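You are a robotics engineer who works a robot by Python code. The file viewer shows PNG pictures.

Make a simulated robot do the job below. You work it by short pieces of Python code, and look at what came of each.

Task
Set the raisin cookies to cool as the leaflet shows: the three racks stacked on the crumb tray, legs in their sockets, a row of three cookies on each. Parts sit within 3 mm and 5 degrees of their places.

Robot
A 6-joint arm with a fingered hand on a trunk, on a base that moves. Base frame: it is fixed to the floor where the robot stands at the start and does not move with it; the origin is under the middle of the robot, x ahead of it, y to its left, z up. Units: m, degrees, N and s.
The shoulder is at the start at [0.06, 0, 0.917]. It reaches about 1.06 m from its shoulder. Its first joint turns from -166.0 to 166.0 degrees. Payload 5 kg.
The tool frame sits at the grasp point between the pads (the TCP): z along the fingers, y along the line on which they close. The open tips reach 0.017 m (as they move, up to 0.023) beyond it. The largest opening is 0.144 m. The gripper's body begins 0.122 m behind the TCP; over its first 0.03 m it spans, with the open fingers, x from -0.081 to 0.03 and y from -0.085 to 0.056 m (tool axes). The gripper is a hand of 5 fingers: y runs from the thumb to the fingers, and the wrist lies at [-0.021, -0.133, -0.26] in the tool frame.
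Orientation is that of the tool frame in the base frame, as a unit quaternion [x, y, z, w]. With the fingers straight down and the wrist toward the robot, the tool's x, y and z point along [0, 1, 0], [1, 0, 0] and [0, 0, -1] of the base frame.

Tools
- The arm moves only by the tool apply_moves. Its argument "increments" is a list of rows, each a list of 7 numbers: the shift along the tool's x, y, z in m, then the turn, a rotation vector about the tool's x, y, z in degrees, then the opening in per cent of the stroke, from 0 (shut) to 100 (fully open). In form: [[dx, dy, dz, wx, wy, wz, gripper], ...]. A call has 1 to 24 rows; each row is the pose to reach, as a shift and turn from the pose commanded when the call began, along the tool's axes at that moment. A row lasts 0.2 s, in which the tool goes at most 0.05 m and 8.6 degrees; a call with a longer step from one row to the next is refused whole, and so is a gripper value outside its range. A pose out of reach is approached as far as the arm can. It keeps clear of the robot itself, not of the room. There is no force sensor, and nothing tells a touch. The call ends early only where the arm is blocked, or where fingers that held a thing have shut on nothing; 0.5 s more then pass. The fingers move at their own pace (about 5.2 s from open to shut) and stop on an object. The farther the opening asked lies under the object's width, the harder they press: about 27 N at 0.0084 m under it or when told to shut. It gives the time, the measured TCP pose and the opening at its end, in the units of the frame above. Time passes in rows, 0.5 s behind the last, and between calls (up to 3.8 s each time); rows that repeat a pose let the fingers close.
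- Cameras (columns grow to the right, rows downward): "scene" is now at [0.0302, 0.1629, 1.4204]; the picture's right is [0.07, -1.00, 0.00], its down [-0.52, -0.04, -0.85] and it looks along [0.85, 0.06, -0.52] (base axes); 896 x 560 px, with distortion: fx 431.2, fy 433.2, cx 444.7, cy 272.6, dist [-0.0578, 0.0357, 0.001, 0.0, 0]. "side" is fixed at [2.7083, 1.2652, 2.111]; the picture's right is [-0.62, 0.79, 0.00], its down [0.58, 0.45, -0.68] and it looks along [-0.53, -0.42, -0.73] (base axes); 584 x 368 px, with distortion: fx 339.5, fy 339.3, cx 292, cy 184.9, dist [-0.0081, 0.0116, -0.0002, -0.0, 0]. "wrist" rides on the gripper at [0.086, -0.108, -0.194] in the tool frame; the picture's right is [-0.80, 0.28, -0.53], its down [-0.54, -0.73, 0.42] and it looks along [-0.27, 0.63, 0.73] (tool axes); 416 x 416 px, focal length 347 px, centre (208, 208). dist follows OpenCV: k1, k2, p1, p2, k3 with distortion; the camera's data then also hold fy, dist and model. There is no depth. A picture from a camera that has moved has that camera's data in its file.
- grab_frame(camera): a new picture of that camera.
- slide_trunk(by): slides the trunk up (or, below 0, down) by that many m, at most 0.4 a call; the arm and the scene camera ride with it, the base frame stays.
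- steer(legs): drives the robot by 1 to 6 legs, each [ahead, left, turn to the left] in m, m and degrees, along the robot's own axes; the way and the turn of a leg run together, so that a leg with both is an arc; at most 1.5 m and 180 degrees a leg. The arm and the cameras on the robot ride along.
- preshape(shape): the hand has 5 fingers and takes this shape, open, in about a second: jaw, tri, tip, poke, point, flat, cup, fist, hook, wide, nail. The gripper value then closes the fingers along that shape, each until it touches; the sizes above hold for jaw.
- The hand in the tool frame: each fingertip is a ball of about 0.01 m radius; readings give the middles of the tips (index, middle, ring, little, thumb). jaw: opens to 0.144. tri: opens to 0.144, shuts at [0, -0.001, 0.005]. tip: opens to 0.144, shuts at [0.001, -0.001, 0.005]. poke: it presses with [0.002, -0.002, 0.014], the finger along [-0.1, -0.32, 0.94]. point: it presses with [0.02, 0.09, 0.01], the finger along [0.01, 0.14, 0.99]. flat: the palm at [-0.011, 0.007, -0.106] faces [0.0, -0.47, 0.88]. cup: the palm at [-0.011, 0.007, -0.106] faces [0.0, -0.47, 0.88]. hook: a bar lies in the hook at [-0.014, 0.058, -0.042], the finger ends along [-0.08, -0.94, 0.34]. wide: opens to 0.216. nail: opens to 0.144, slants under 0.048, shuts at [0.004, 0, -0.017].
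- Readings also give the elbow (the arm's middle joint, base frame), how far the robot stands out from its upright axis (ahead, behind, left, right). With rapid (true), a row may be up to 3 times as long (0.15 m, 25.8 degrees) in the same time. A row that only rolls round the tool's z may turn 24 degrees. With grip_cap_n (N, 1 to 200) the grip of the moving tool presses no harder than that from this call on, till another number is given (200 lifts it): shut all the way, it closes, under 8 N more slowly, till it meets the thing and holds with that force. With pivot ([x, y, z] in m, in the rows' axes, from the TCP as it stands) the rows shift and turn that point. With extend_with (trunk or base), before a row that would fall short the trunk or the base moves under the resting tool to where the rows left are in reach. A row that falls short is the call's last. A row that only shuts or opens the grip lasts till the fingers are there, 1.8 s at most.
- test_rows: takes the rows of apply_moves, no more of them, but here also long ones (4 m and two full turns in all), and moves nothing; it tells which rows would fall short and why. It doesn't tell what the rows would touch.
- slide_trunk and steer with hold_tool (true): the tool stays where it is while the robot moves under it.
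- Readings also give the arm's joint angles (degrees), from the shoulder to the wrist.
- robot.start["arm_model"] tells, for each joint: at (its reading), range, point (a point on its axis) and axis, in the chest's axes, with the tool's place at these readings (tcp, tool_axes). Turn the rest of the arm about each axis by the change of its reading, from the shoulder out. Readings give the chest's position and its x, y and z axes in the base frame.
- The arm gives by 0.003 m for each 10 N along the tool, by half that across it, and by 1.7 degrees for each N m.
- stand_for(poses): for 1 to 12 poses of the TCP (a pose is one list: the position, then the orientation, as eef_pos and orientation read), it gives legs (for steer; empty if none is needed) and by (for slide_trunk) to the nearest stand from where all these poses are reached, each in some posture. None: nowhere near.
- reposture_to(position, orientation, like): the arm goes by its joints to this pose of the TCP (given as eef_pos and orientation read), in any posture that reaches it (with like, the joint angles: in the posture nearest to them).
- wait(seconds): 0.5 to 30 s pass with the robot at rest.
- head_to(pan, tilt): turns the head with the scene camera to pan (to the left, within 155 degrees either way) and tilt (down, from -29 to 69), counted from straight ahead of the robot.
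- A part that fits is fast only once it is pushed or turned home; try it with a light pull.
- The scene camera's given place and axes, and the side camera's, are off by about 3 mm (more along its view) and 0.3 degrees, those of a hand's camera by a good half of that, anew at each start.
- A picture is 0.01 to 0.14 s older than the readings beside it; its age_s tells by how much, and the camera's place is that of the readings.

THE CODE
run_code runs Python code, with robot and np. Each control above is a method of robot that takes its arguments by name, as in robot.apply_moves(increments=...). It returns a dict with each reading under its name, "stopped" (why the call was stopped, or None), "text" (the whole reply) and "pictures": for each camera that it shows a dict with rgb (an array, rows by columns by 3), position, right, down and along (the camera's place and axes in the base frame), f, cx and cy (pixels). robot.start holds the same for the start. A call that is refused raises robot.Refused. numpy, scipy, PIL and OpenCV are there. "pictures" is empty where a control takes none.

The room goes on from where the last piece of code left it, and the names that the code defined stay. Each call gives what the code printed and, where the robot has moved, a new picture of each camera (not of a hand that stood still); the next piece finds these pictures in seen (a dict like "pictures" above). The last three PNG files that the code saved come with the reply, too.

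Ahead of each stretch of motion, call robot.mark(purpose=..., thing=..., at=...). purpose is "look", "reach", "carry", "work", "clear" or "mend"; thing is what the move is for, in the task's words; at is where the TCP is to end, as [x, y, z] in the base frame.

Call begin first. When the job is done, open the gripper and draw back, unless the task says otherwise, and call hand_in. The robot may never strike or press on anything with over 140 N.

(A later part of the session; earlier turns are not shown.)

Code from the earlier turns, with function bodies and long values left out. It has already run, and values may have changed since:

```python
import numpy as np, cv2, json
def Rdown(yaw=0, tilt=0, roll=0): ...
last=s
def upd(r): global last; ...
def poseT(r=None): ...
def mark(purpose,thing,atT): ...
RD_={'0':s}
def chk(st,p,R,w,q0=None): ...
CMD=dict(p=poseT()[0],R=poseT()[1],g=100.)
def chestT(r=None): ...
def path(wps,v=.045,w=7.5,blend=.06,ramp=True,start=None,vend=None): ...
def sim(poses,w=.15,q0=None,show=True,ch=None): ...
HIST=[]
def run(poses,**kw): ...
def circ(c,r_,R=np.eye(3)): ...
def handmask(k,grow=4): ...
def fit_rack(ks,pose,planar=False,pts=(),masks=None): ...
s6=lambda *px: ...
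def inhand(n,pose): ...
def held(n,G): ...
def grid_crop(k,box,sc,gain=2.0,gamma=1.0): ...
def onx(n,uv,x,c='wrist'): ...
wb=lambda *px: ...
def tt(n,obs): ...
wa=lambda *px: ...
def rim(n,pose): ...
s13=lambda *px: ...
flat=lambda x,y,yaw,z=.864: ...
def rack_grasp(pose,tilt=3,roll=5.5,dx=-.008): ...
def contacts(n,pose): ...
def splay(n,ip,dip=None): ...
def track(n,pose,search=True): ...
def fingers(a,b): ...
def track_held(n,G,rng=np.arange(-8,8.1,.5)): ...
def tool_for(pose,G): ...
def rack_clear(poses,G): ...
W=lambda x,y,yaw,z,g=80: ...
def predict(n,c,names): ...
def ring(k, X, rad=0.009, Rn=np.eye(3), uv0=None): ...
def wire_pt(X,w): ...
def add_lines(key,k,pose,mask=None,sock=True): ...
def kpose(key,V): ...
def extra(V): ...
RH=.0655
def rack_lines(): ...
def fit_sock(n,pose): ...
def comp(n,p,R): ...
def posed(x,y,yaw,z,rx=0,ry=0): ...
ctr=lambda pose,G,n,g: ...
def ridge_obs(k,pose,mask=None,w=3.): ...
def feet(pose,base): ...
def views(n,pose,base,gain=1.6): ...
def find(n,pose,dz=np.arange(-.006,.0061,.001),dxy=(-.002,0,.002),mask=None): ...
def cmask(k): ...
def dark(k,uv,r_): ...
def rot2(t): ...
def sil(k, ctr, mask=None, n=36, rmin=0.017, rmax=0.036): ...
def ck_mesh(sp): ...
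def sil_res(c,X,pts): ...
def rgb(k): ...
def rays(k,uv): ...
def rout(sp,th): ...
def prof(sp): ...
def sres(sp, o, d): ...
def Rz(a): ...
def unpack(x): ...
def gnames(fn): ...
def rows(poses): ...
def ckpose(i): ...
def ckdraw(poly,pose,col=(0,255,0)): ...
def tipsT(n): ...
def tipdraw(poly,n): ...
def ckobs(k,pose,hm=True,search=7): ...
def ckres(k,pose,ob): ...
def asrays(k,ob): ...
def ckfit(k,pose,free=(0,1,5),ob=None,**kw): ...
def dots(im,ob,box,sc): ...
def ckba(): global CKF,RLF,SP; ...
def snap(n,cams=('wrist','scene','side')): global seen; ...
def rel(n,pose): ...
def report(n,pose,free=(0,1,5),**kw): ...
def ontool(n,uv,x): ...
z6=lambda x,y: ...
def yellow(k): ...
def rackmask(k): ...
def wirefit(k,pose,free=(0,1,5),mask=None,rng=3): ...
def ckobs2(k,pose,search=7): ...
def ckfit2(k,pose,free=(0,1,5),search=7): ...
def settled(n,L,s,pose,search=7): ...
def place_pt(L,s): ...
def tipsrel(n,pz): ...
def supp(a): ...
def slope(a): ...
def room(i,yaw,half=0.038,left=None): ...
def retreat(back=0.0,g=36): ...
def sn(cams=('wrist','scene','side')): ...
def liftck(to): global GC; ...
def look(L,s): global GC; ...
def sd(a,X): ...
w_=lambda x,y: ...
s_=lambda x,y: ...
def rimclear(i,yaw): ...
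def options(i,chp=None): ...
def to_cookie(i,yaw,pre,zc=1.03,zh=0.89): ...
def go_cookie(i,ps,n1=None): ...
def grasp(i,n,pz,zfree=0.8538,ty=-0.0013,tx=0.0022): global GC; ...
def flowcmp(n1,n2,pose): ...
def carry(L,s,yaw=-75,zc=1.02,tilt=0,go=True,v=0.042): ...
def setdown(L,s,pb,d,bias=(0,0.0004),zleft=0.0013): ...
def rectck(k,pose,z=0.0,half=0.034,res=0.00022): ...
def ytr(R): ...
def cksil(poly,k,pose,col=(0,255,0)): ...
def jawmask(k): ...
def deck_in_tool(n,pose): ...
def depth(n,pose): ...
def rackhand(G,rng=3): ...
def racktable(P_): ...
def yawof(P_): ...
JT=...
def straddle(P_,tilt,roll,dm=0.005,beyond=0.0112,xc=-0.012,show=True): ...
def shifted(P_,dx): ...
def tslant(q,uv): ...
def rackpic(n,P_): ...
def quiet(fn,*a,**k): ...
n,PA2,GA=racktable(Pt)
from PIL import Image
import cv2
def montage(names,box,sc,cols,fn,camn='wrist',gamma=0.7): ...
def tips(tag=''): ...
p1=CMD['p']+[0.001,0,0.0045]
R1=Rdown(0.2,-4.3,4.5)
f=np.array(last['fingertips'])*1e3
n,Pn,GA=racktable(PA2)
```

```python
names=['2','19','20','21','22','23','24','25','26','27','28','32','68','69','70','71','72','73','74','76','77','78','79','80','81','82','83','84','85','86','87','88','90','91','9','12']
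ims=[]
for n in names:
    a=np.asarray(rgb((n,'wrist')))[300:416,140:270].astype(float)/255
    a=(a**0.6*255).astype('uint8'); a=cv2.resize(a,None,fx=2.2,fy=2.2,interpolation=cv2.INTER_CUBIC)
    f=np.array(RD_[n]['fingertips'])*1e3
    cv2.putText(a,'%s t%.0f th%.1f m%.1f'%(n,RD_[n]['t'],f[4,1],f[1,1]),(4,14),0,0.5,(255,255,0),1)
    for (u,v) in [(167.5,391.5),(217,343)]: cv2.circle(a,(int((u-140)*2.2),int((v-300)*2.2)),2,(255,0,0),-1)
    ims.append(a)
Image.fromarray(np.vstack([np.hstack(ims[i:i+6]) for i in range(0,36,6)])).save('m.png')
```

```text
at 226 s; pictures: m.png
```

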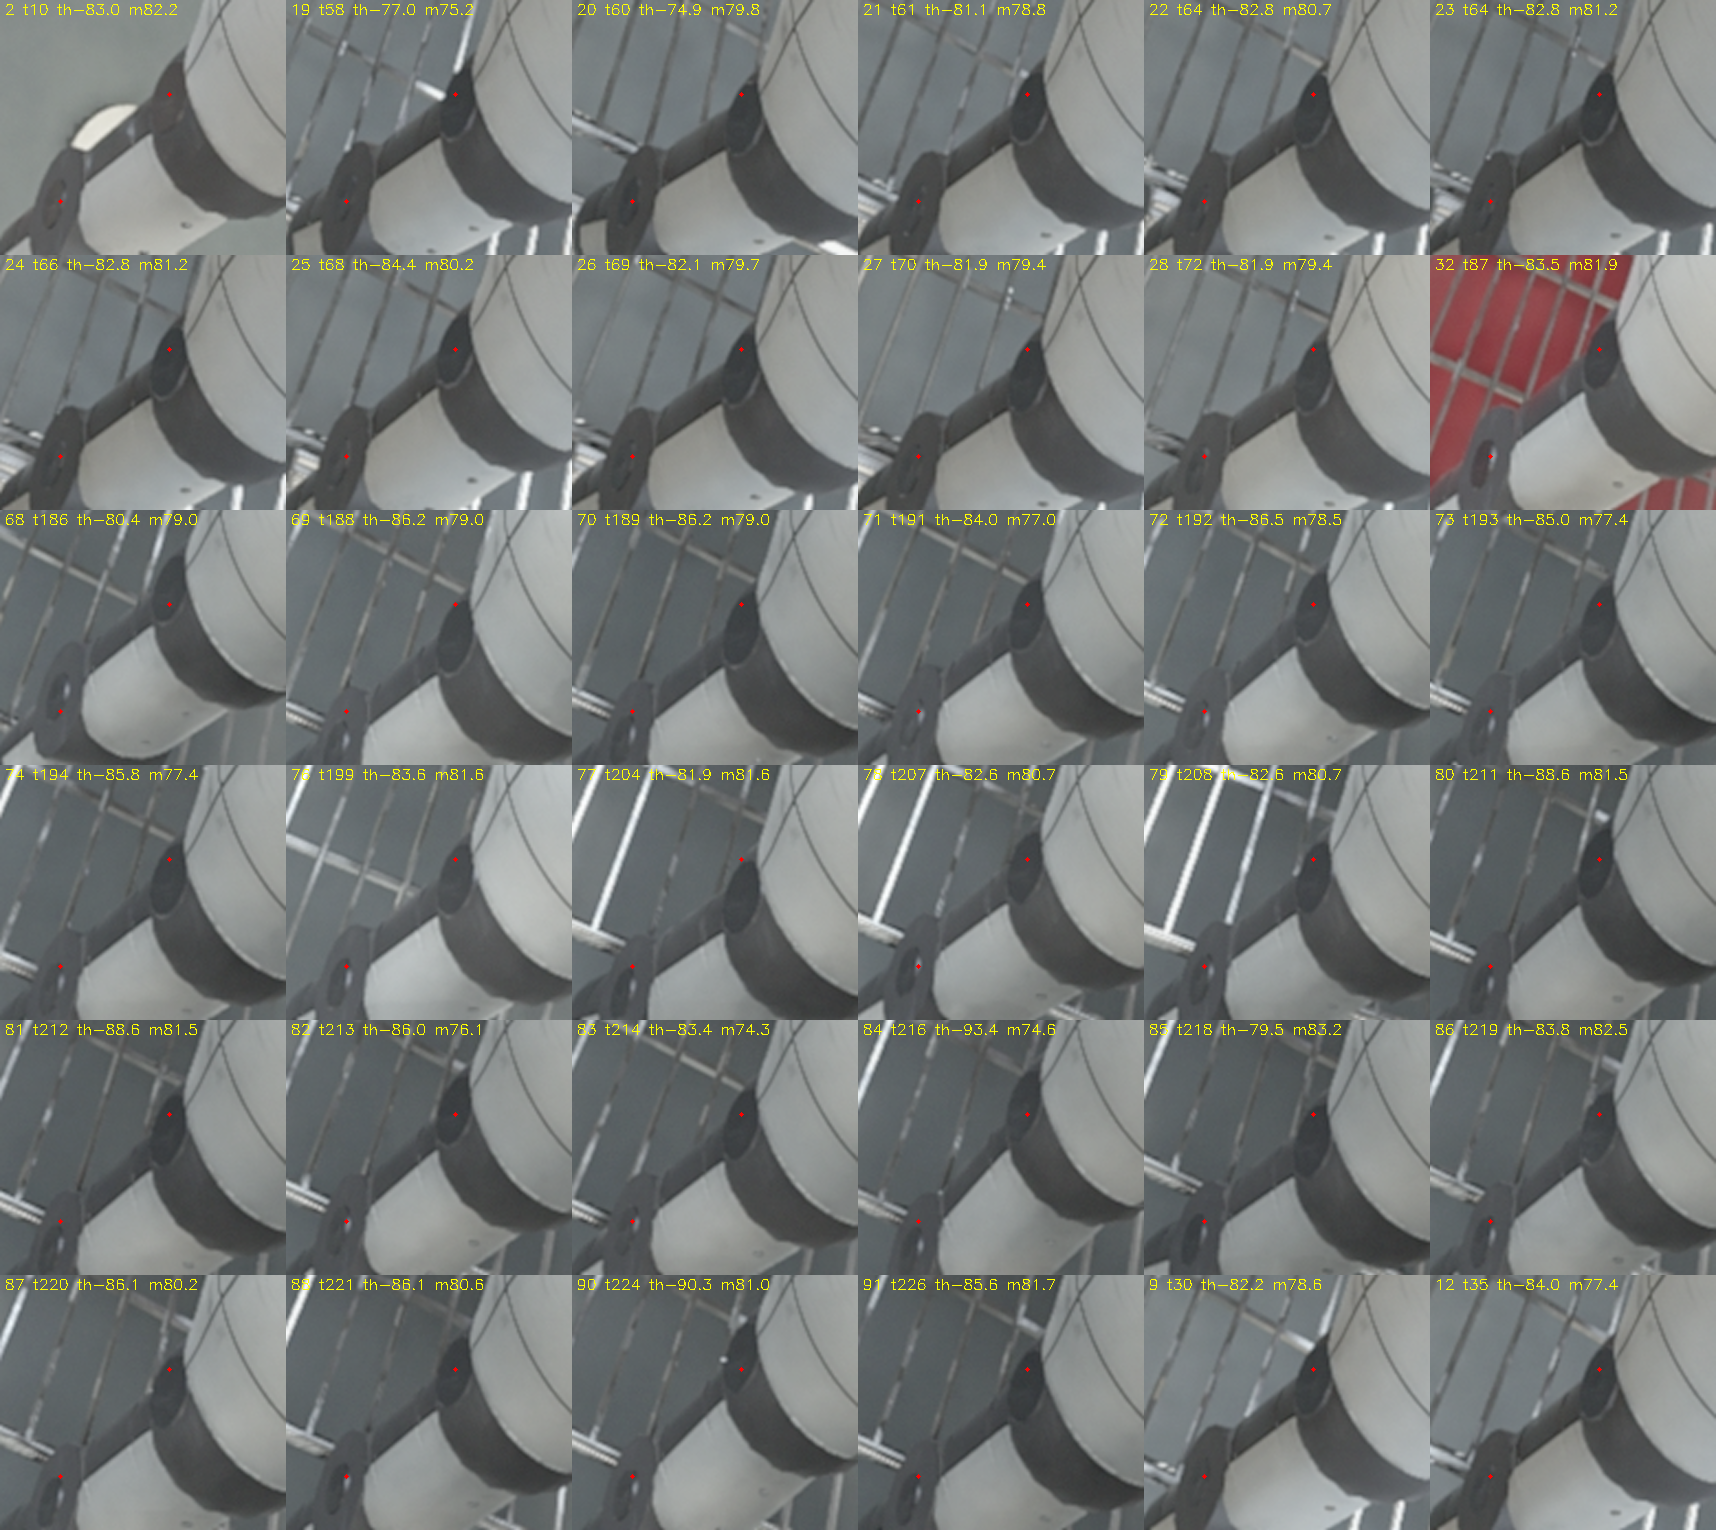

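```python
print(JT); print(Pn)
PA2=Pn
WT=np.array([[0.009,0.0915,-0.0011],[-0.016,0.092,0.000],[-0.039,0.0923,-0.0053],[-0.061,0.088,-0.0312],[0,-0.0924,-0.0032]])
def wstraddle(P_,tilt,roll,dm=0.010,tb=0.017,xc=-0.016,show=True):
    """wide shape at 164 mm: thumb tip tb beyond the near rim line, middle tip dm below the deck"""
    R=Rdown(yawof(P_),tilt,roll); c=P_[0]+[0,0,RH]; ex=P_[1][:,0]
    A=np.array([ex,[0,0,1],R[:,0]]); m=R@WT[1]; th=R@WT[4]
    p=np.linalg.solve(A,[ex@c-0.07-tb-ex@th,c[2]-dm-m[2],R[:,0]@c-xc])
    for TT in (WT,JT):
        t=(p+TT@R.T-P_[0])@P_[1]
        if show: print(np.round(p,4),'beyond',np.round((np.abs(t[:,0])-0.07)*1e3,1),'depth',np.round((RH-t[:,2])*1e3,1))
    return p,R
for dx in (0,-0.008,-0.015):
  for tilt in (-3,-4,-5):
    p,R=wstraddle(shifted(PA2,dx),tilt,5,dm=0.008,show=(dx==0))
    print(dx,tilt,end=' '); sim([(p,R,76)],w=0.164,show=False)
```

```text
[[ 0.0088  0.0817  0.0045]
 [-0.016   0.082   0.0057]
 [-0.039   0.083   0.    ]
 [-0.061   0.08   -0.0263]
 [ 0.0004 -0.0834  0.003 ]]
(array([0.8314, 1.3294, 0.8619]), array([[ 1.    , -0.0006,  0.    ],
       [ 0.0006,  1.    ,  0.    ],
       [ 0.    ,  0.    ,  1.    ]]))
[0.8368 1.3465 0.916 ] beyond [26.7 27.4 27.5 22.  17. ] depth [  4.8   8.    4.7 -18.9  13.1]
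[0.8368 1.3465 0.916 ] beyond [17.2 17.7 18.5 14.2  7.7] depth [ 10.9  14.2  10.5 -13.6  18.7]
0 -3 rows 1 min clear (-0.005, 'wall', 134, 0) max joint step 7.5 ik err 0.0 end q [  24.   32.    0.  108.   74.   22. -101.]
[0.8368 1.3466 0.9144] beyond [26.5 27.3 27.3 21.4 17. ] depth [  4.8   8.    4.7 -18.8  16.3]
[0.8368 1.3466 0.9144] beyond [17.2 17.7 18.4 13.7  7.6] depth [ 11.   14.4  10.6 -13.4  21.8]
0 -4 rows 1 min clear (-0.004, 'wall', 134, 0) max joint step 2.2 ik err 0.0 end q [  24.   32.    0.  109.   79.   23. -106.]
[0.8367 1.3468 0.9128] beyond [26.3 27.1 27.1 20.7 17. ] depth [  4.8   8.    4.7 -18.7  19.5]
[0.8367 1.3468 0.9128] beyond [17.  17.6 18.3 13.2  7.5] depth [ 11.2  14.5  10.8 -13.1  24.8]
0 -5 rows 1 min clear (-0.003, 'wall', 134, 0) max joint step 4.2 ik err 0.0 end q [  24.   32.    0.  110.   84.   23. -112.]
-0.008 -3 rows 1 min clear (0.003, 'wall', 134, 0) max joint step 5.5 ik err 0.0 end q [  24.   31.    0.  110.   75.   23. -103.]
-0.008 -4 rows 1 min clear (0.004, 'wall', 134, 0) max joint step 0.8 ik err 0.0 end q [  24.   31.    0.  110.   80.   23. -108.]
-0.008 -5 rows 1 min clear (0.005, 'wall', 134, 0) max joint step 5.5 ik err 0.0 end q [  24.   31.    0.  111.   85.   23. -114.]
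-0.015 -3 rows 1 min clear (0.01, 'wall', 134, 0) max joint step 3.8 ik err 0.0 end q [  24.   30.    0.  111.   77.   23. -105.]
-0.015 -4 rows 1 min clear (0.011, 'wall', 134, 0) max joint step 2.0 ik err 0.0 end q [  25.   31.    0.  112.   82.   23. -110.]
-0.015 -5 rows 1 min clear (0.012, 'wall', 134, 0) max joint step 6.6 ik err 0.0 end q [  25.   31.    0.  112.   86.   24. -115.]
at 226 s; pictures: none, as the robot has not moved
```

```python
p0=CMD['p'].copy(); Rq=CMD['R']
pa=p0+[-0.014,0,0.002]; pb=pa+[0,0,0.022]; pc=np.array([0.803,1.343,0.957])
ps=[(p0+[-0.007,0,0.002],Rq,100),(pa,Rq,100),(pa+[0,0,0.008],Rq,100),(pb,Rq,100),(pc,Rdown(0,-4,5),100)]
sim(ps,w=0.144); print(chk(chestT()[0],pc,Rdown(0,-4,5),0.216,np.array(last['joint angles'])))
mark('mend','second rack',pc)
run(ps,grip_cap_n=27); tips('up')
upd(robot.preshape(shape='wide')); CMD['g']=100; tips('wide')
n=sn(); k=(n,'wrist'); PA2=wirefit(k,shifted(PA2,-0.014),mask=jawmask(k),rng=5); print(PA2[0],yawof(PA2)); rackpic(n,PA2)
```

```text
0 [0.821 1.339 0.924] [  25.   30.    0.  111.   79.   23. -108.] 0.0 (0.019, 'wall', 134)
1 [0.814 1.339 0.924] [  26.   29.    0.  113.   80.   24. -110.] 0.0 (0.024, 'pressleaf', 49)
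2 [0.814 1.339 0.932] [  26.   28.    0.  113.   78.   24. -107.] 0.0 (0.026, 'wall', 134)
3 [0.814 1.339 0.946] [  26.   26.    0.  113.   73.   24. -103.] 0.0 (0.026, 'wall', 134)
4 [0.803 1.343 0.957] [  26.   24.    0.  115.   70.   25. -100.] 0.0 (0.036, 'wall', 134)
rows 5 min clear (0.019, 'wall', 134, 0) max joint step 4.6 ik err 0.0 end q [  26.   24.    0.  115.   70.   25. -100.]
(array([  26.,   24.,    0.,  114.,   70.,   25., -100.]), 0.0, [(0.005, 'wall', 130), (0.038, 'pressleaf', 31)])
t 227.4 at [0.8067 1.3422 0.955 ] err mm [ 3.7 -0.8 -2. ] deg [ 0.25 -0.12 -0.01] w 0.1364 q [26.0, 24.5, 0.0, 113.8, 70.6, 25.0, -100.3] chest z 1.177
up t 227.4 y [ 80.9  81.7  81.5  79.8 -81.6] z [  6.1   4.8   1.2 -27.1   3.3] w 0.1364 off [ 3.7 -0.8 -2. ] ytr [-0.  -4.1  5.2]
wide t 228.5 y [ 117.5  114.6  118.   106.8 -118.5] z [-24.6 -20.5 -28.3 -49.9 -21.5] w 0.2135 off [ 3.7 -0.8 -1.9] ytr [-0.  -4.2  5.4]
92 tool [0.8064 1.3429 0.9554] off cmd mm [ 3.4 -0.1 -1.6] deg [ 0.24 -0.13  0.12]
('92', 'wrist') wirefit [23.47  1.34 -0.97] score 1.269 957
[0.8402 1.3307 0.8619] -0.9354931034461894
at 229 s; pictures: scene, wrist, side, a.png
```

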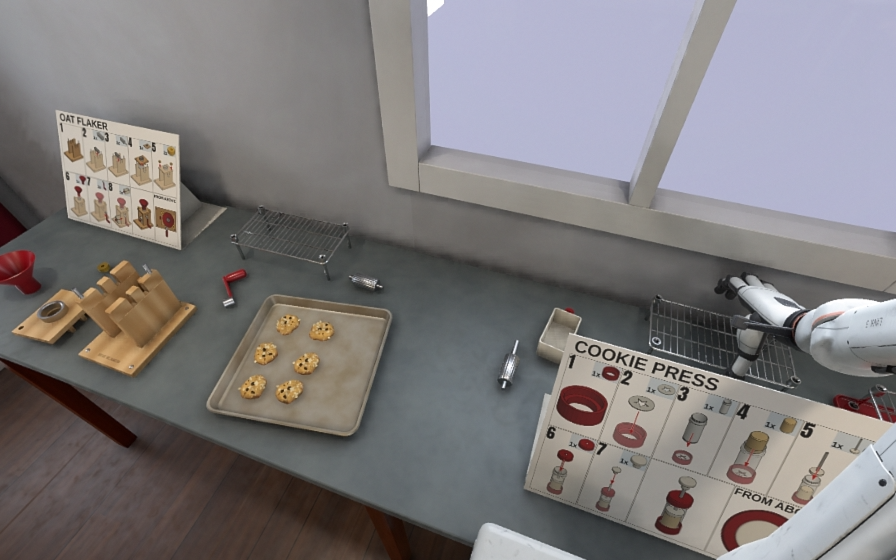

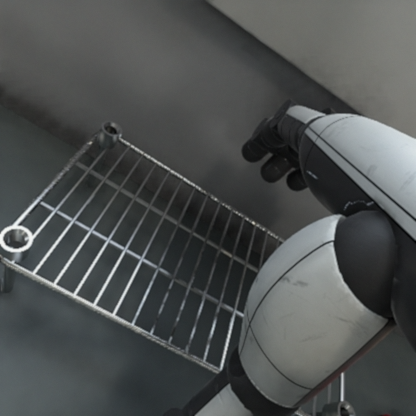

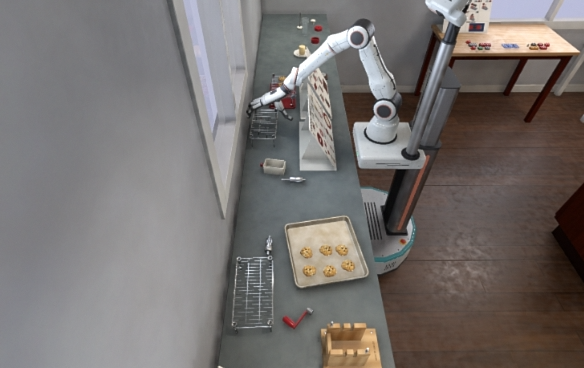

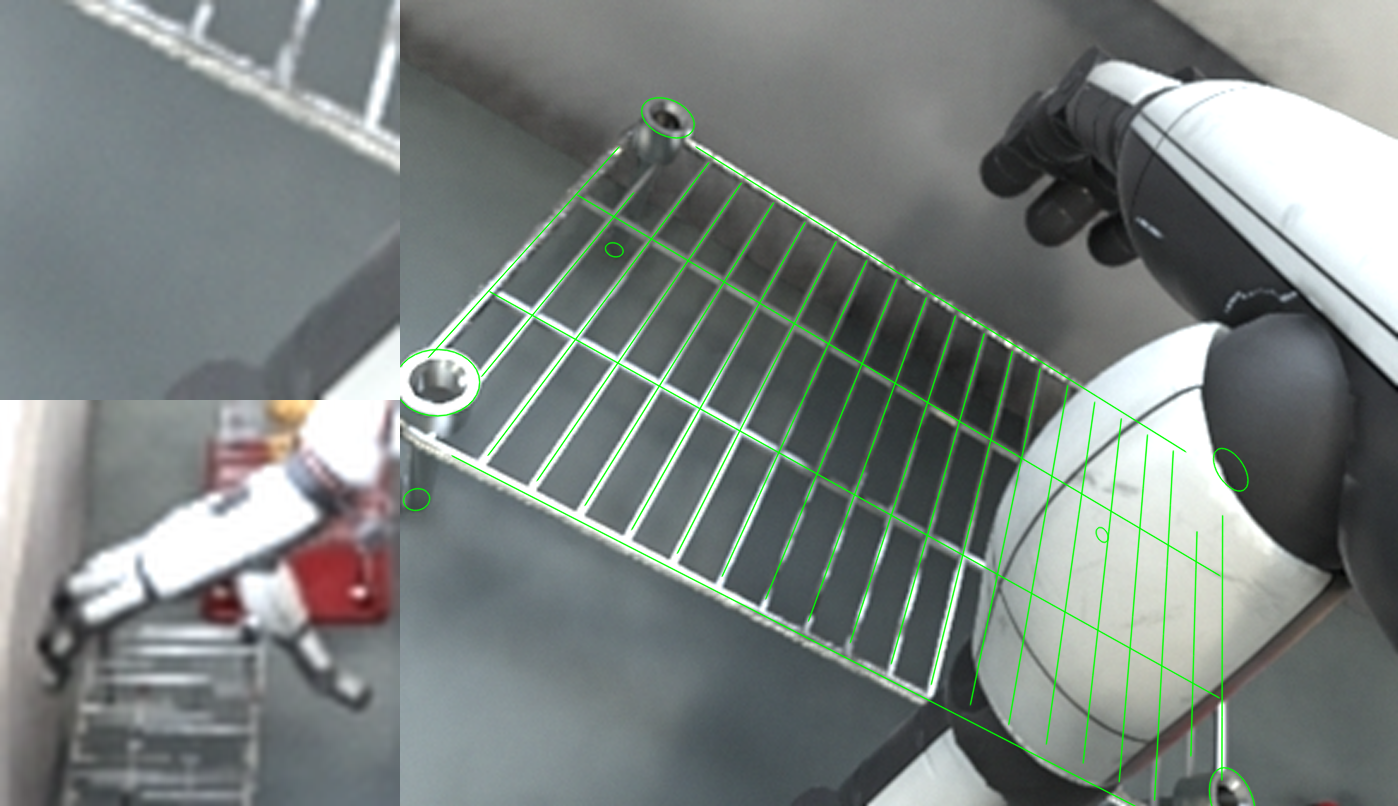

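```python
W72=np.array([[0.009,0.0872,0.0015],[-0.016,0.0878,0.0027],[-0.039,0.0883,-0.003],[-0.061,0.0846,-0.029],[0,-0.0884,-0.0005]])
def wstr(P_,tilt,roll,dm=0.011,bias=0.0,xc=-0.016,TT=W72,show=True):
    """centre the tips about the rack (bias>0: more room at the thumb), middle tip dm below the deck"""
    R=Rdown(yawof(P_),tilt,roll); c=P_[0]+[0,0,RH]; ex=P_[1][:,0]
    A=np.array([ex,[0,0,1],R[:,0]]); m=R@TT[1]; mid=R@(TT[0]+TT[4])/2
    p=np.linalg.solve(A,[ex@c-bias-ex@mid,c[2]-dm-m[2],R[:,0]@c-xc])
    t=(p+TT@R.T-P_[0])@P_[1]
    if show: print(np.round(p,4),'beyond',np.round((np.abs(t[:,0])-0.07)*1e3,1),'depth',np.round((RH-t[:,2])*1e3,1))
    return p,R
pg,Rg=wstr(PA2,-3.5,5)
OFFR=np.array([0.0022,0,-0.0018])
ph=pg-OFFR+[0,0,0.031]
mark('reach','second rack',ph)
ps=[(CMD['p'].copy(),CMD['R'],72)]+path([(ph,Rg,72)],v=0.02,start=(CMD['p'],CMD['R'],72))
sim(ps,w=0.155)
run(ps); tips('hover')
n=sn(); k=(n,'wrist'); PA2=wirefit(k,PA2,mask=jawmask(k),rng=3); print(PA2[0],yawof(PA2)); depth(n,PA2); deck_in_tool(n,PA2); rackpic(n,PA2)
```

```text
[0.841  1.3479 0.9151] beyond [17.7 18.5 18.8 13.6 17.7] depth [  7.7  11.    7.3 -16.4  17.2]
0 [0.803 1.343 0.957] [  26.   24.    0.  115.   70.   25. -100.] 0.0 (0.033, 'wall', 134)
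1 [0.821 1.345 0.952] [ 25.  26.   0. 112.  69.  23. -96.] 0.0 (0.015, 'wall', 125)
2 [0.839 1.348 0.948] [ 23.  28.   0. 109.  67.  22. -92.] 0.0 (-0.004, 'wall', 125)
rows 3 min clear (-0.004, 'wall', 125, 2) max joint step 4.1 ik err 0.0 end q [ 23.  28.   0. 109.  67.  22. -92.]
t 230.6 at [0.8398 1.3473 0.9467] err mm [ 1.  -0.6 -1.2] deg [0.28 0.13 0.23] w 0.1555 q [23.3, 28.8, 0.0, 107.9, 65.7, 22.9, -91.3] chest z 1.1771
hover t 230.6 y [ 88.2  88.4  88.   85.5 -89.3] z [  0.7   2.6  -3.  -30.5  -1.2] w 0.1555 off [ 1.  -0.6 -1.2] ytr [-0.7 -3.4  5.3]
93 tool [0.8398 1.348  0.9465] off cmd mm [ 0.9  0.1 -1.4] deg [0.17 0.27 0.2 ]
('93', 'wrist') wirefit [-1.09 -0.74  0.01] score 1.368 918
[0.8391 1.33   0.8619] -0.9239118471373858
  tips beyond rim line [18.4 18.9 18.4 14.5 18.9] below deck [-24.1 -20.  -23.5 -48.8 -15.4]
deck centre in tool [-19.6  -1.5  17.3] up [ 0.09   0.056 -0.994] long axis [0.996 0.003 0.09 ]
at 231 s; pictures: scene, wrist, side, a.png
```

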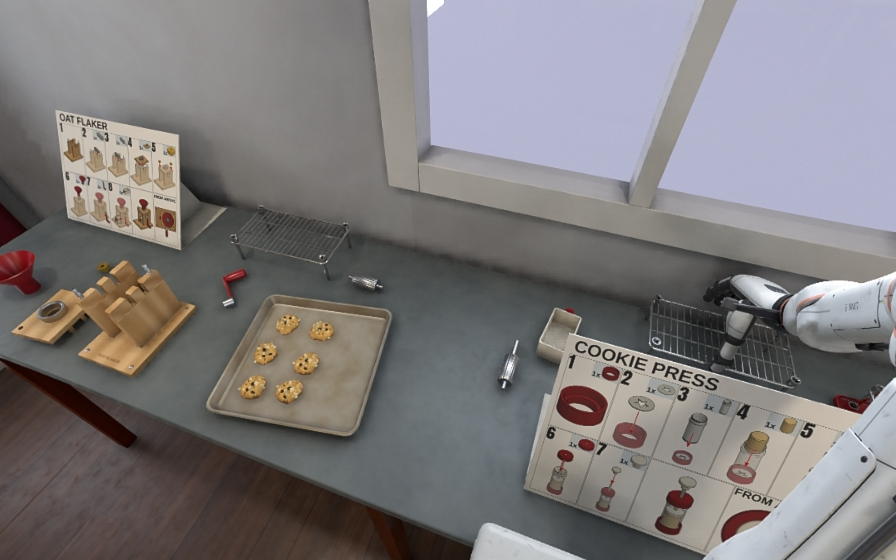

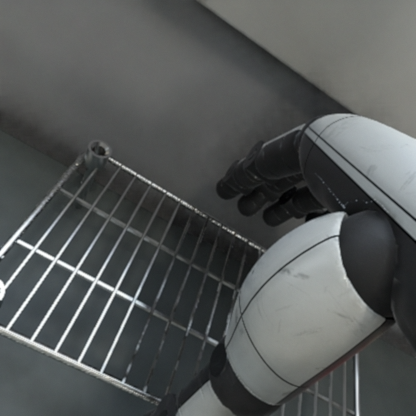

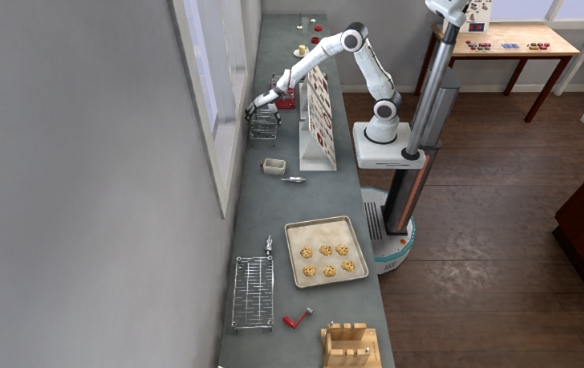

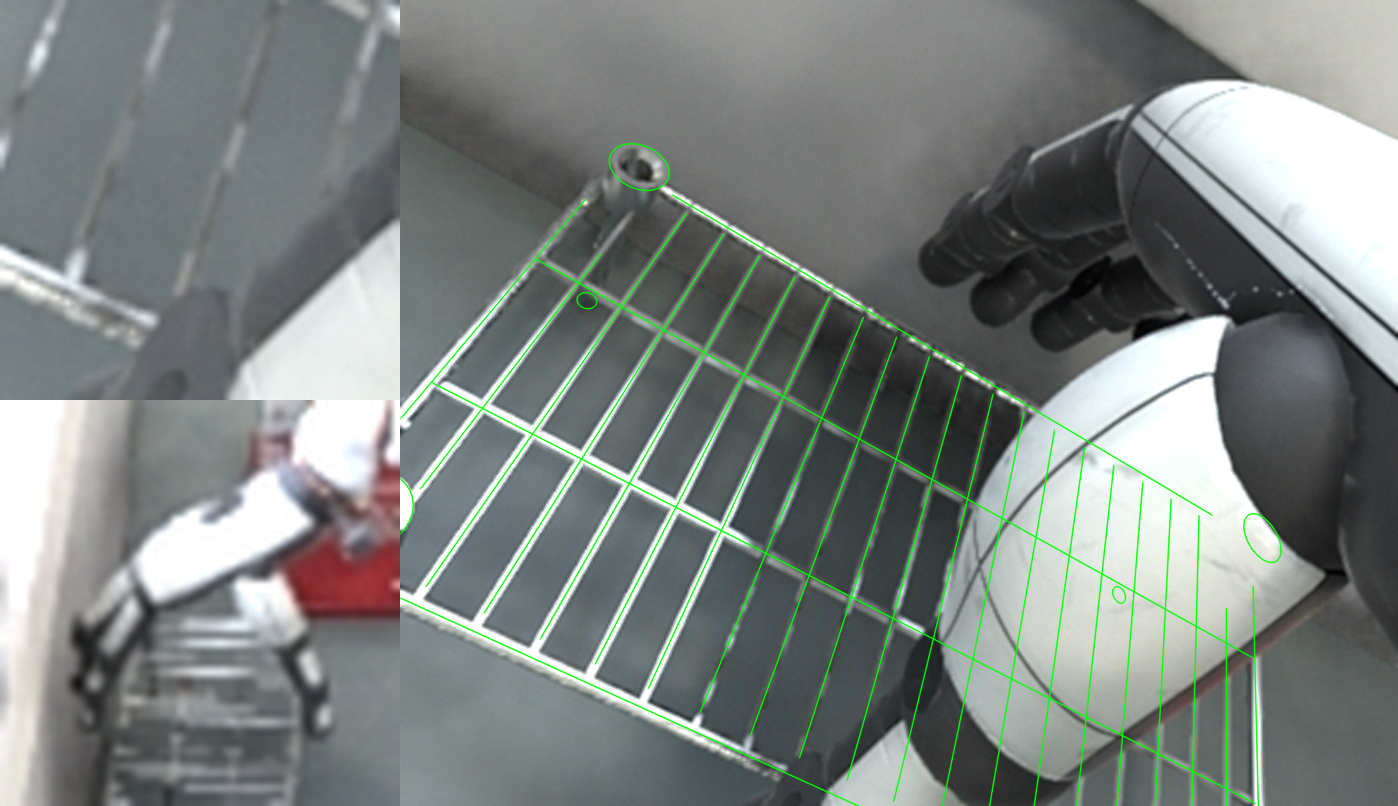

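```python
p0=CMD['p'].copy(); Rq=CMD['R']; pd_=p0+[0,0,-0.0325]
mark('reach','second rack',pd_)
run([(p0+[0,0,-0.014],Rq,72),(p0+[0,0,-0.026],Rq,72),(pd_,Rq,72)]); tips('down')
n1,Pn,GA=racktable(PA2)
run([(pd_,Rq,50)],grip_cap_n=14); tips('closed')
n,Pn,GA=racktable(Pn); rackpic(n,Pn)
def thumbs(names,fn='m.png'):
    ims=[]
    for q in names:
        a=np.asarray(rgb((q,'wrist')))[300:416,140:270].astype(float)/255
        a=(a**0.6*255).astype('uint8'); a=cv2.resize(a,None,fx=2.6,fy=2.6,interpolation=cv2.INTER_CUBIC)
        f=np.array(RD_[q]['fingertips'])*1e3
        cv2.putText(a,'%s t%.0f th%.1f m%.1f'%(q,RD_[q]['t'],f[4,1],f[1,1]),(4,14),0,0.5,(255,255,0),1)
        for (u,v) in [(167.5,391.5),(217,343)]: cv2.circle(a,(int((u-140)*2.6),int((v-300)*2.6)),2,(255,0,0),-1)
        ims.append(a)
    Image.fromarray(np.hstack(ims)).save(fn)
thumbs(['2','27','93',n1,n])
```

```text
t 231.7 at [0.8397 1.3477 0.9127] err mm [ 0.9 -0.2 -2.7] deg [ 0.2  -0.09  0.22] w 0.1554 q [23.4, 32.4, 0.0, 108.0, 76.8, 21.9, -102.5] chest z 1.1771
down t 231.7 y [ 88.2  88.4  88.   85.5 -89.3] z [  0.7   2.6  -3.  -30.5  -1.2] w 0.1554 off [ 0.9 -0.2 -2.7] ytr [-0.7 -3.6  5.2]
94 tool [0.8409 1.3468 0.9132] off cmd mm [ 2.  -1.1 -2.3] deg [ 0.23 -0.08  0.06]
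('94', 'wrist') wirefit [-0.23 -1.05 -0.08] score 1.204 842
('94', 'wrist') wirefit [ 0.91 -0.07 -0.77  0.46  1.11 -0.05] score 1.261 836
[0.8388 1.3289 0.8619]
deck centre in tool [-16.5  -0.9 -15.9] up [ 0.091  0.062 -0.994] long axis [0.996 0.002 0.091]
  tips beyond rim line [19.8 20.3 19.7 15.7 17.4] below deck [  8.8  12.8   9.4 -15.9  18.5]
[0.8384 1.3294 0.8607]
deck centre in tool [-16.6  -0.1 -14.7] up [ 0.083  0.082 -0.993] long axis [0.996 0.003 0.084]
  tips beyond rim line [19.  19.6 19.  14.5 18. ] below deck [  6.    9.9   6.3 -19.1  19.2]
[[0.0077, 0.0882, 0.0007], [-0.0162, 0.0884, 0.0026], [-0.0392, 0.088, -0.003], [-0.0605, 0.0855, -0.0305], [0.0011, -0.0893, -0.0012]]
t 233.2 at [0.8392 1.3471 0.9161] err mm [ 0.3 -0.7  0.7] deg [-0.04  0.24  0.22] w 0.144 q [23.3, 32.2, 0.0, 108.0, 75.5, 21.6, -101.2] chest z 1.1771
closed t 233.2 y [ 83.2  74.4  78.1  73.7 -86.2] z [  2.9   5.4  -0.5 -23.    2. ] w 0.144 off [ 0.3 -0.7  0.7] ytr [-0.7 -3.3  5. ]
95 tool [0.8396 1.3479 0.9156] off cmd mm [0.8 0.1 0.2] deg [-0.1   0.17  0.21]
('95', 'wrist') wirefit [ 1.3   1.93 -0.52] score 1.262 840
('95', 'wrist') wirefit [-0.06 -0.03 -0.36  0.45  1.15 -0.04] score 1.288 845
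[0.8397 1.3308 0.8619]
deck centre in tool [-16.    1.  -13.1] up [ 0.085  0.058 -0.995] long axis [0.996 0.014 0.086]
  tips beyond rim line [12.5  4.3  8.1  2.9 16.5] below deck [  9.2  14.2  10.  -10.3  18.8]
[0.8383 1.3313 0.8612]
deck centre in tool [-16.1   0.9 -12.4] up [ 0.077  0.078 -0.994] long axis [0.997 0.015 0.079]
  tips beyond rim line [12.8  4.7  8.4  2.7 16. ] below deck [  6.9  11.9   7.5 -12.8  19.9]
[[0.0074, 0.0832, 0.0029], [-0.0162, 0.0744, 0.0054], [-0.0388, 0.0781, -0.0005], [-0.06, 0.0737, -0.023], [-0.0008, -0.0862, 0.002]]
at 233 s; pictures: scene, wrist, side, a.png, m.png
```

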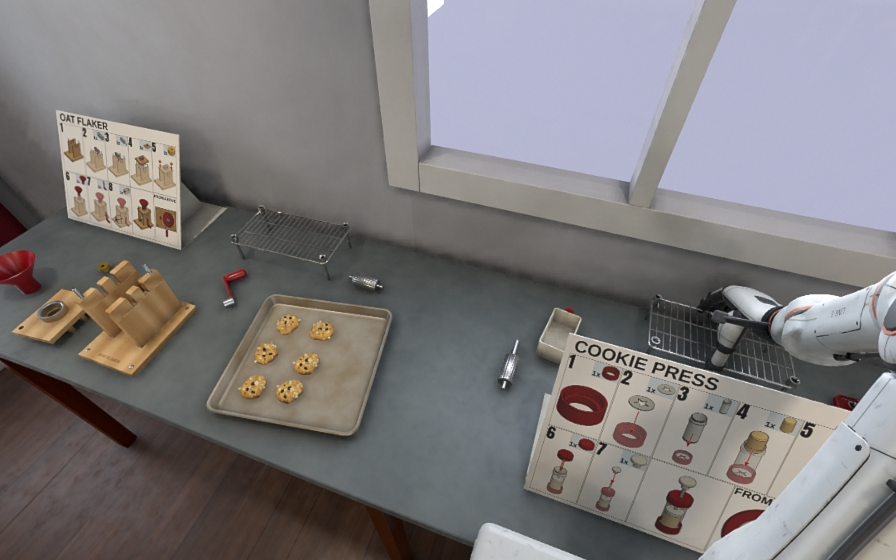

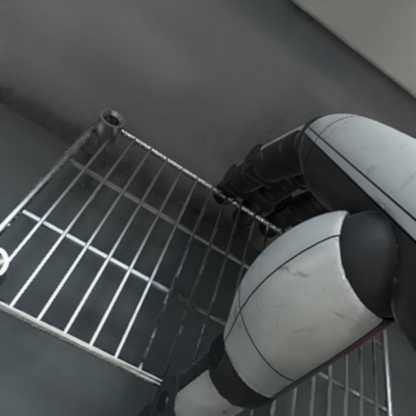

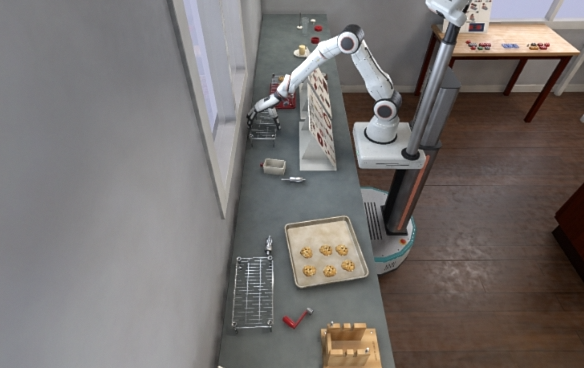

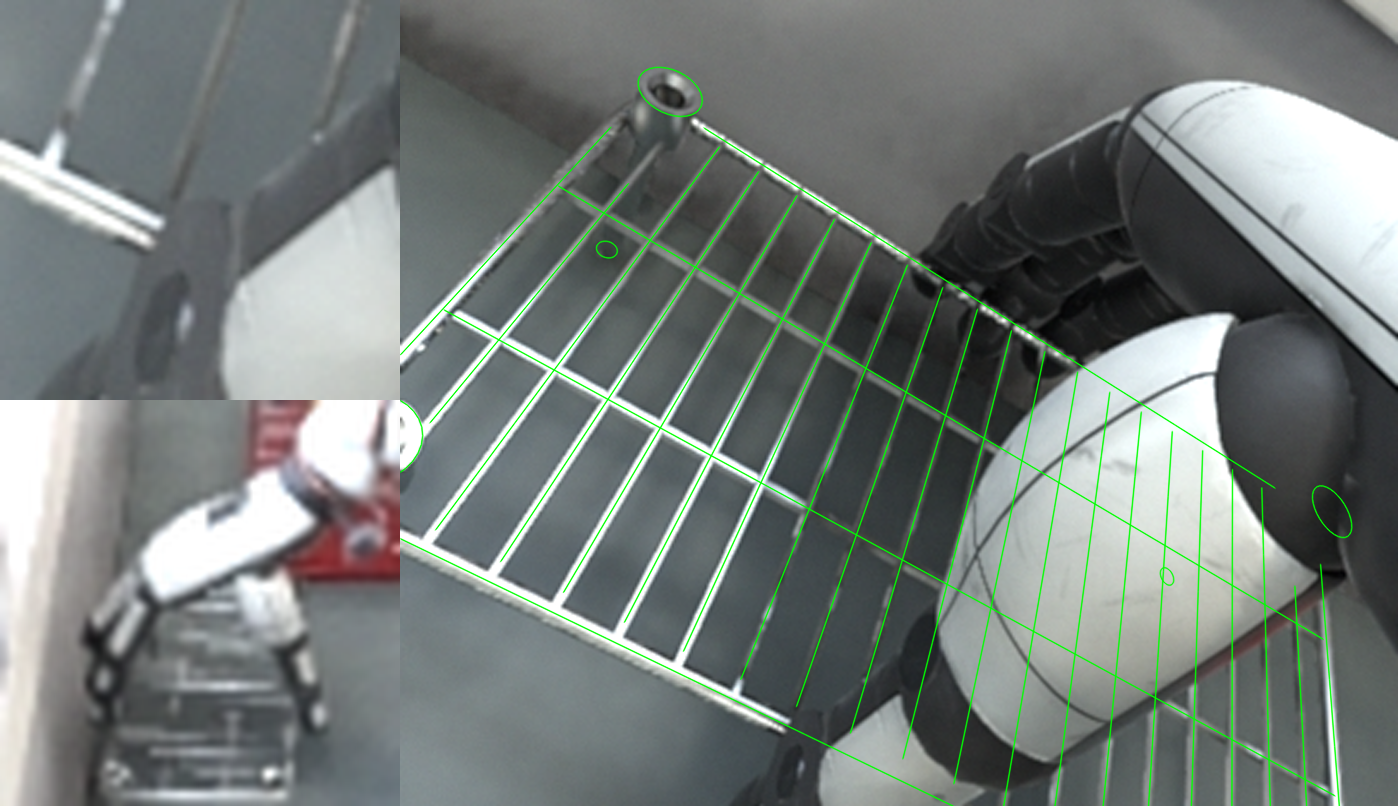

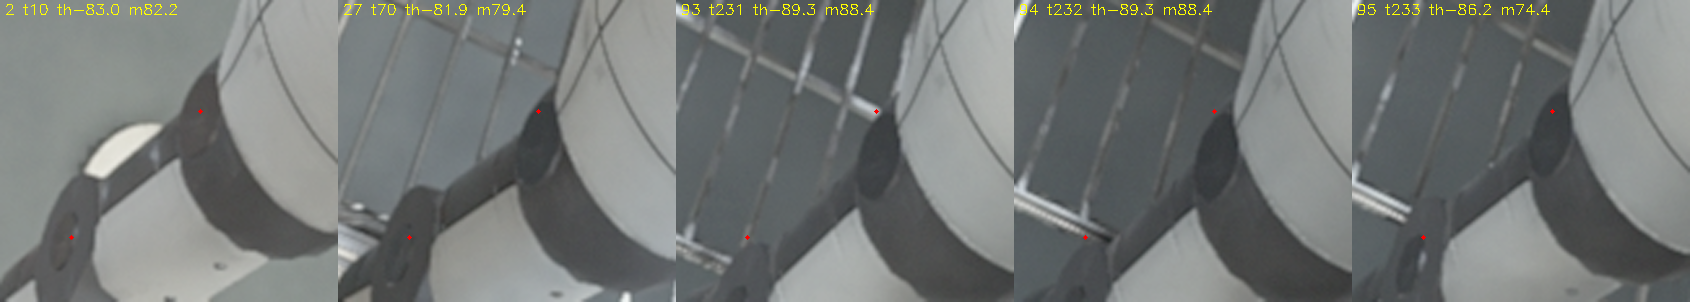

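```python
PA2=Pn; p0=CMD['p'].copy(); Rq=CMD['R']
mark('carry','second rack',p0+[0,0,0.017])
run([(p0+[0,0,z],Rq,50) for z in (0.004,0.010,0.017)]); tips('lift')
n,Pn,GA=rackhand(GA); feet(Pn,PA2); thumbs(['2','27','95',n])
```

```text
t 234.1 at [0.8399 1.3471 0.9308] err mm [ 1.1 -0.8 -1.6] deg [ 0.29  0.14 -0.02] w 0.1405 q [23.3, 30.4, 0.0, 108.1, 71.2, 22.2, -96.7] chest z 1.177
lift t 234.1 y [ 82.5  73.6  77.   73.7 -84.2] z [  5.1   6.3  -0.2 -23.    2.6] w 0.1405 off [ 1.1 -0.8 -1.6] ytr [-1.  -3.4  5.3]
96 tool [0.84   1.3479 0.9306] off cmd mm [ 1.1 -0.  -1.8] deg [ 0.28  0.05 -0.05]
('96', 'wrist') wirefit [-0.    0.    0.    0.    0.06  0.  ] score 1.664 868
deck centre in tool [-15.6  -0.4  -3.9] up [ 0.086 -0.041 -0.995] long axis [0.996 0.028 0.085]
  tips beyond rim line [11.8  3.5  7.7  5.9 14.3] below deck [ 10.3  13.2   8.9 -12.2   1.8]
rack [0.8457 1.3323 0.8679] up [-0.101 -0.004  0.995] [[0.0088, 0.0825, 0.0051], [-0.0151, 0.0736, 0.0063], [-0.0389, 0.077, -0.0002], [-0.06, 0.0737, -0.023], [-0.0003, -0.0842, 0.0026]]
fl [ 7.9  0.2 13.3]  nl [8.6 2.5 1. ]  fr [ 3.4  0.4 11. ]  nr [ 4.1  2.6 -1.2]
at 234 s; pictures: scene, wrist, side, a.png, m.png
```

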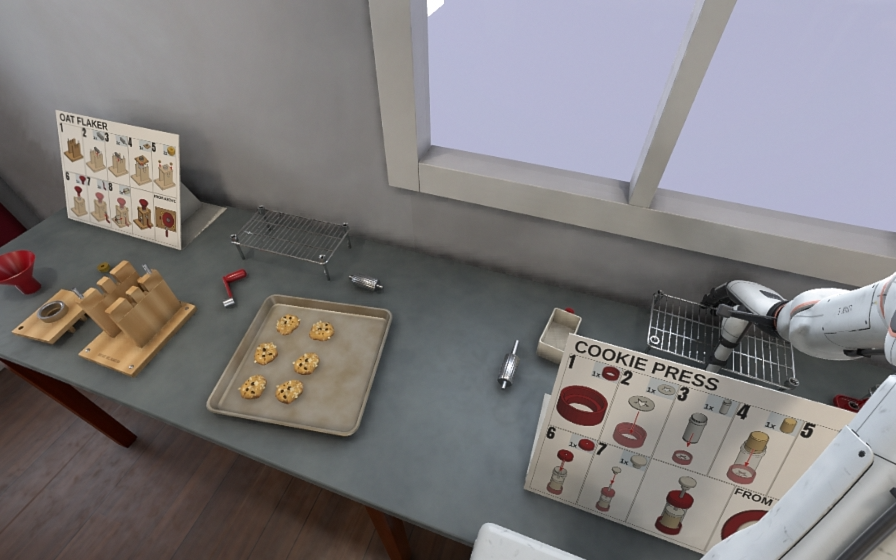

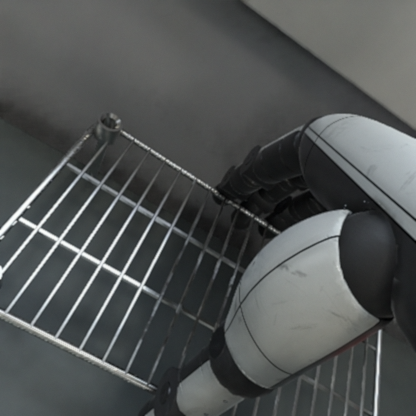

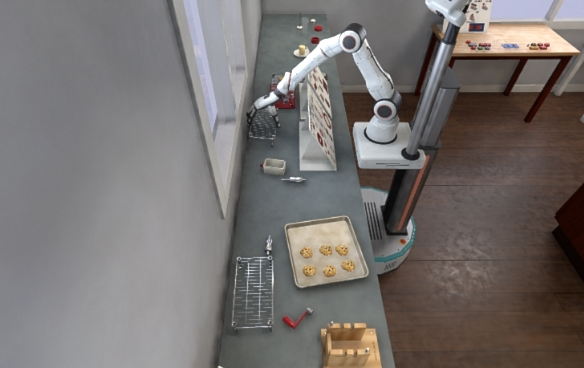

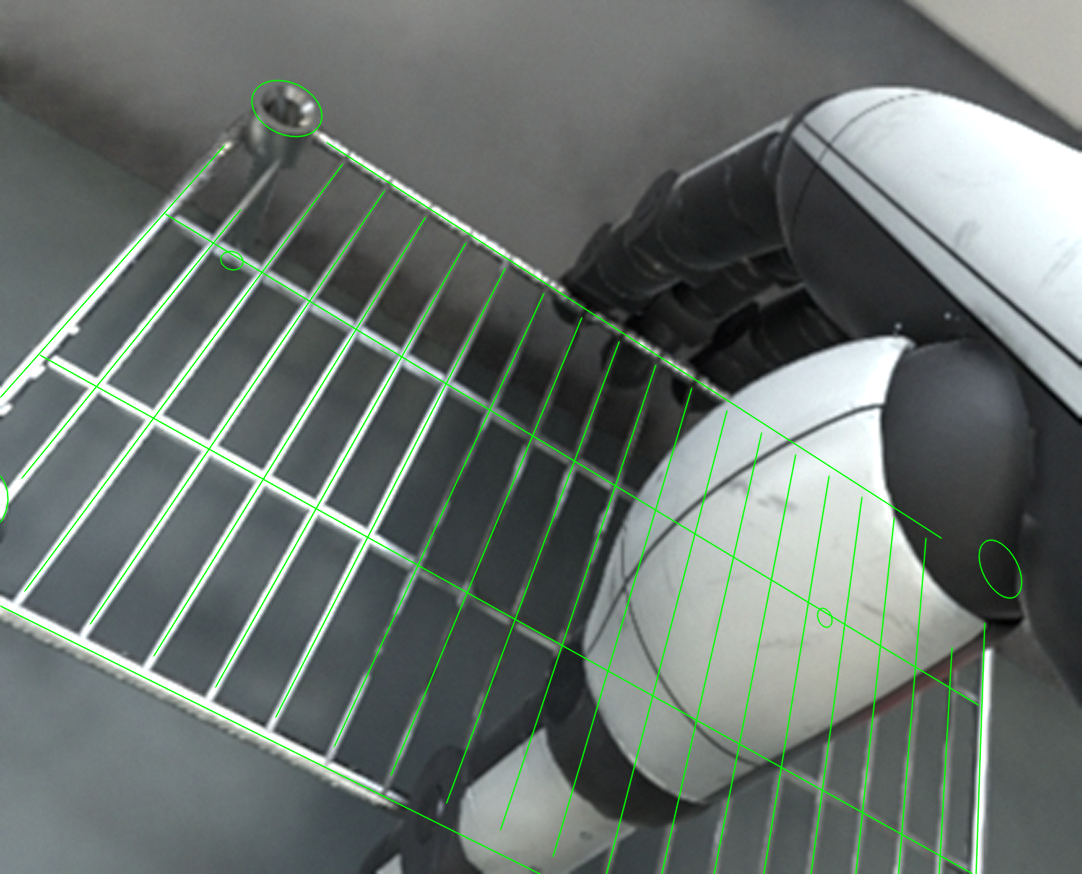

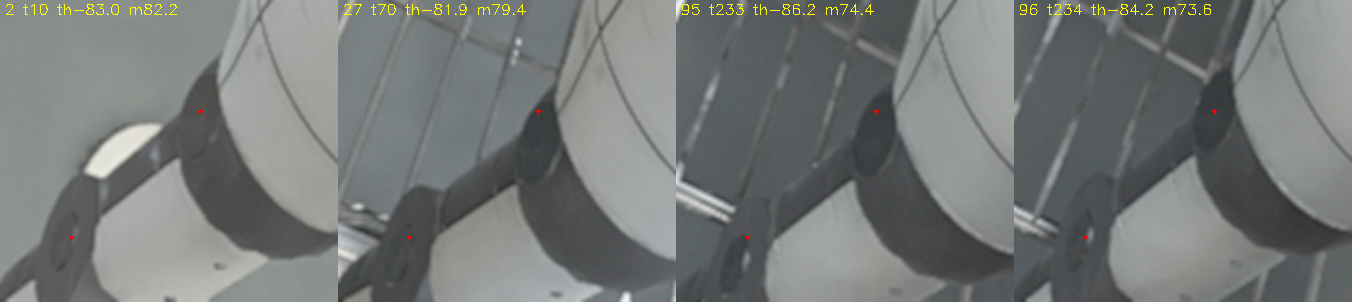

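```python
p0=CMD['p'].copy(); Rq=CMD['R']; pe=p0+[-0.026,0,-0.014]
mark('mend','second rack',pe)
ps=[(p0+[dx,0,dz],Rq,50) for dx,dz in [(-0.002,-0.005),(-0.008,-0.008),(-0.016,-0.009),(-0.023,-0.011),(-0.026,-0.014)]]
sim(ps,w=0.144,show=False)
run(ps); tips('dragged')
n,Pn,GA=rackhand(GA); feet(Pn,PA2)
```

```text
rows 5 min clear (0.002, 'wall', 125, 0) max joint step 2.9 ik err 0.0 end q [  25.   29.    0.  113.   81.   22. -109.]
t 235.5 at [0.8156 1.3474 0.9226] err mm [ 2.7 -0.5  4.2] deg [-0.11  0.39  0.23] w 0.1428 q [24.2, 28.9, 0.0, 112.2, 76.9, 22.0, -103.9] chest z 1.1771
dragged t 235.5 y [ 83.4  74.1  77.   72.4 -84.9] z [  3.5   6.1  -0.2 -21.6   1.9] w 0.1428 off [ 2.7 -0.5  4.2] ytr [-0.7 -3.1  4.9]
97 tool [0.8154 1.3467 0.9228] off cmd mm [ 2.5 -1.1  4.4] deg [-0.28  0.45  0.14]
('97', 'wrist') wirefit [ 0.03 -0.   -0.03 -0.01 -0.04 -0.  ] score 1.621 858
deck centre in tool [-14.8   0.2  -8.6] up [ 0.076  0.017 -0.997] long axis [0.997 0.032 0.076]
  tips beyond rim line [12.5  4.1  7.6  3.4 15.4] below deck [  8.8  13.5   8.9 -10.8  10.9]
rack [0.8174 1.3317 0.8647] up [-0.036 -0.006  0.999] [[0.0087, 0.0834, 0.0035], [-0.016, 0.0741, 0.0061], [-0.0389, 0.077, -0.0002], [-0.0596, 0.0724, -0.0216], [-0.0018, -0.0849, 0.0019]]
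fl [-20.1  -0.4   5.9]  nl [-19.9   1.9   1.5]  fr [-24.8  -0.2   4. ]  nr [-24.6   2.1  -0.4]
at 236 s; pictures: scene, wrist, side, a.png
```

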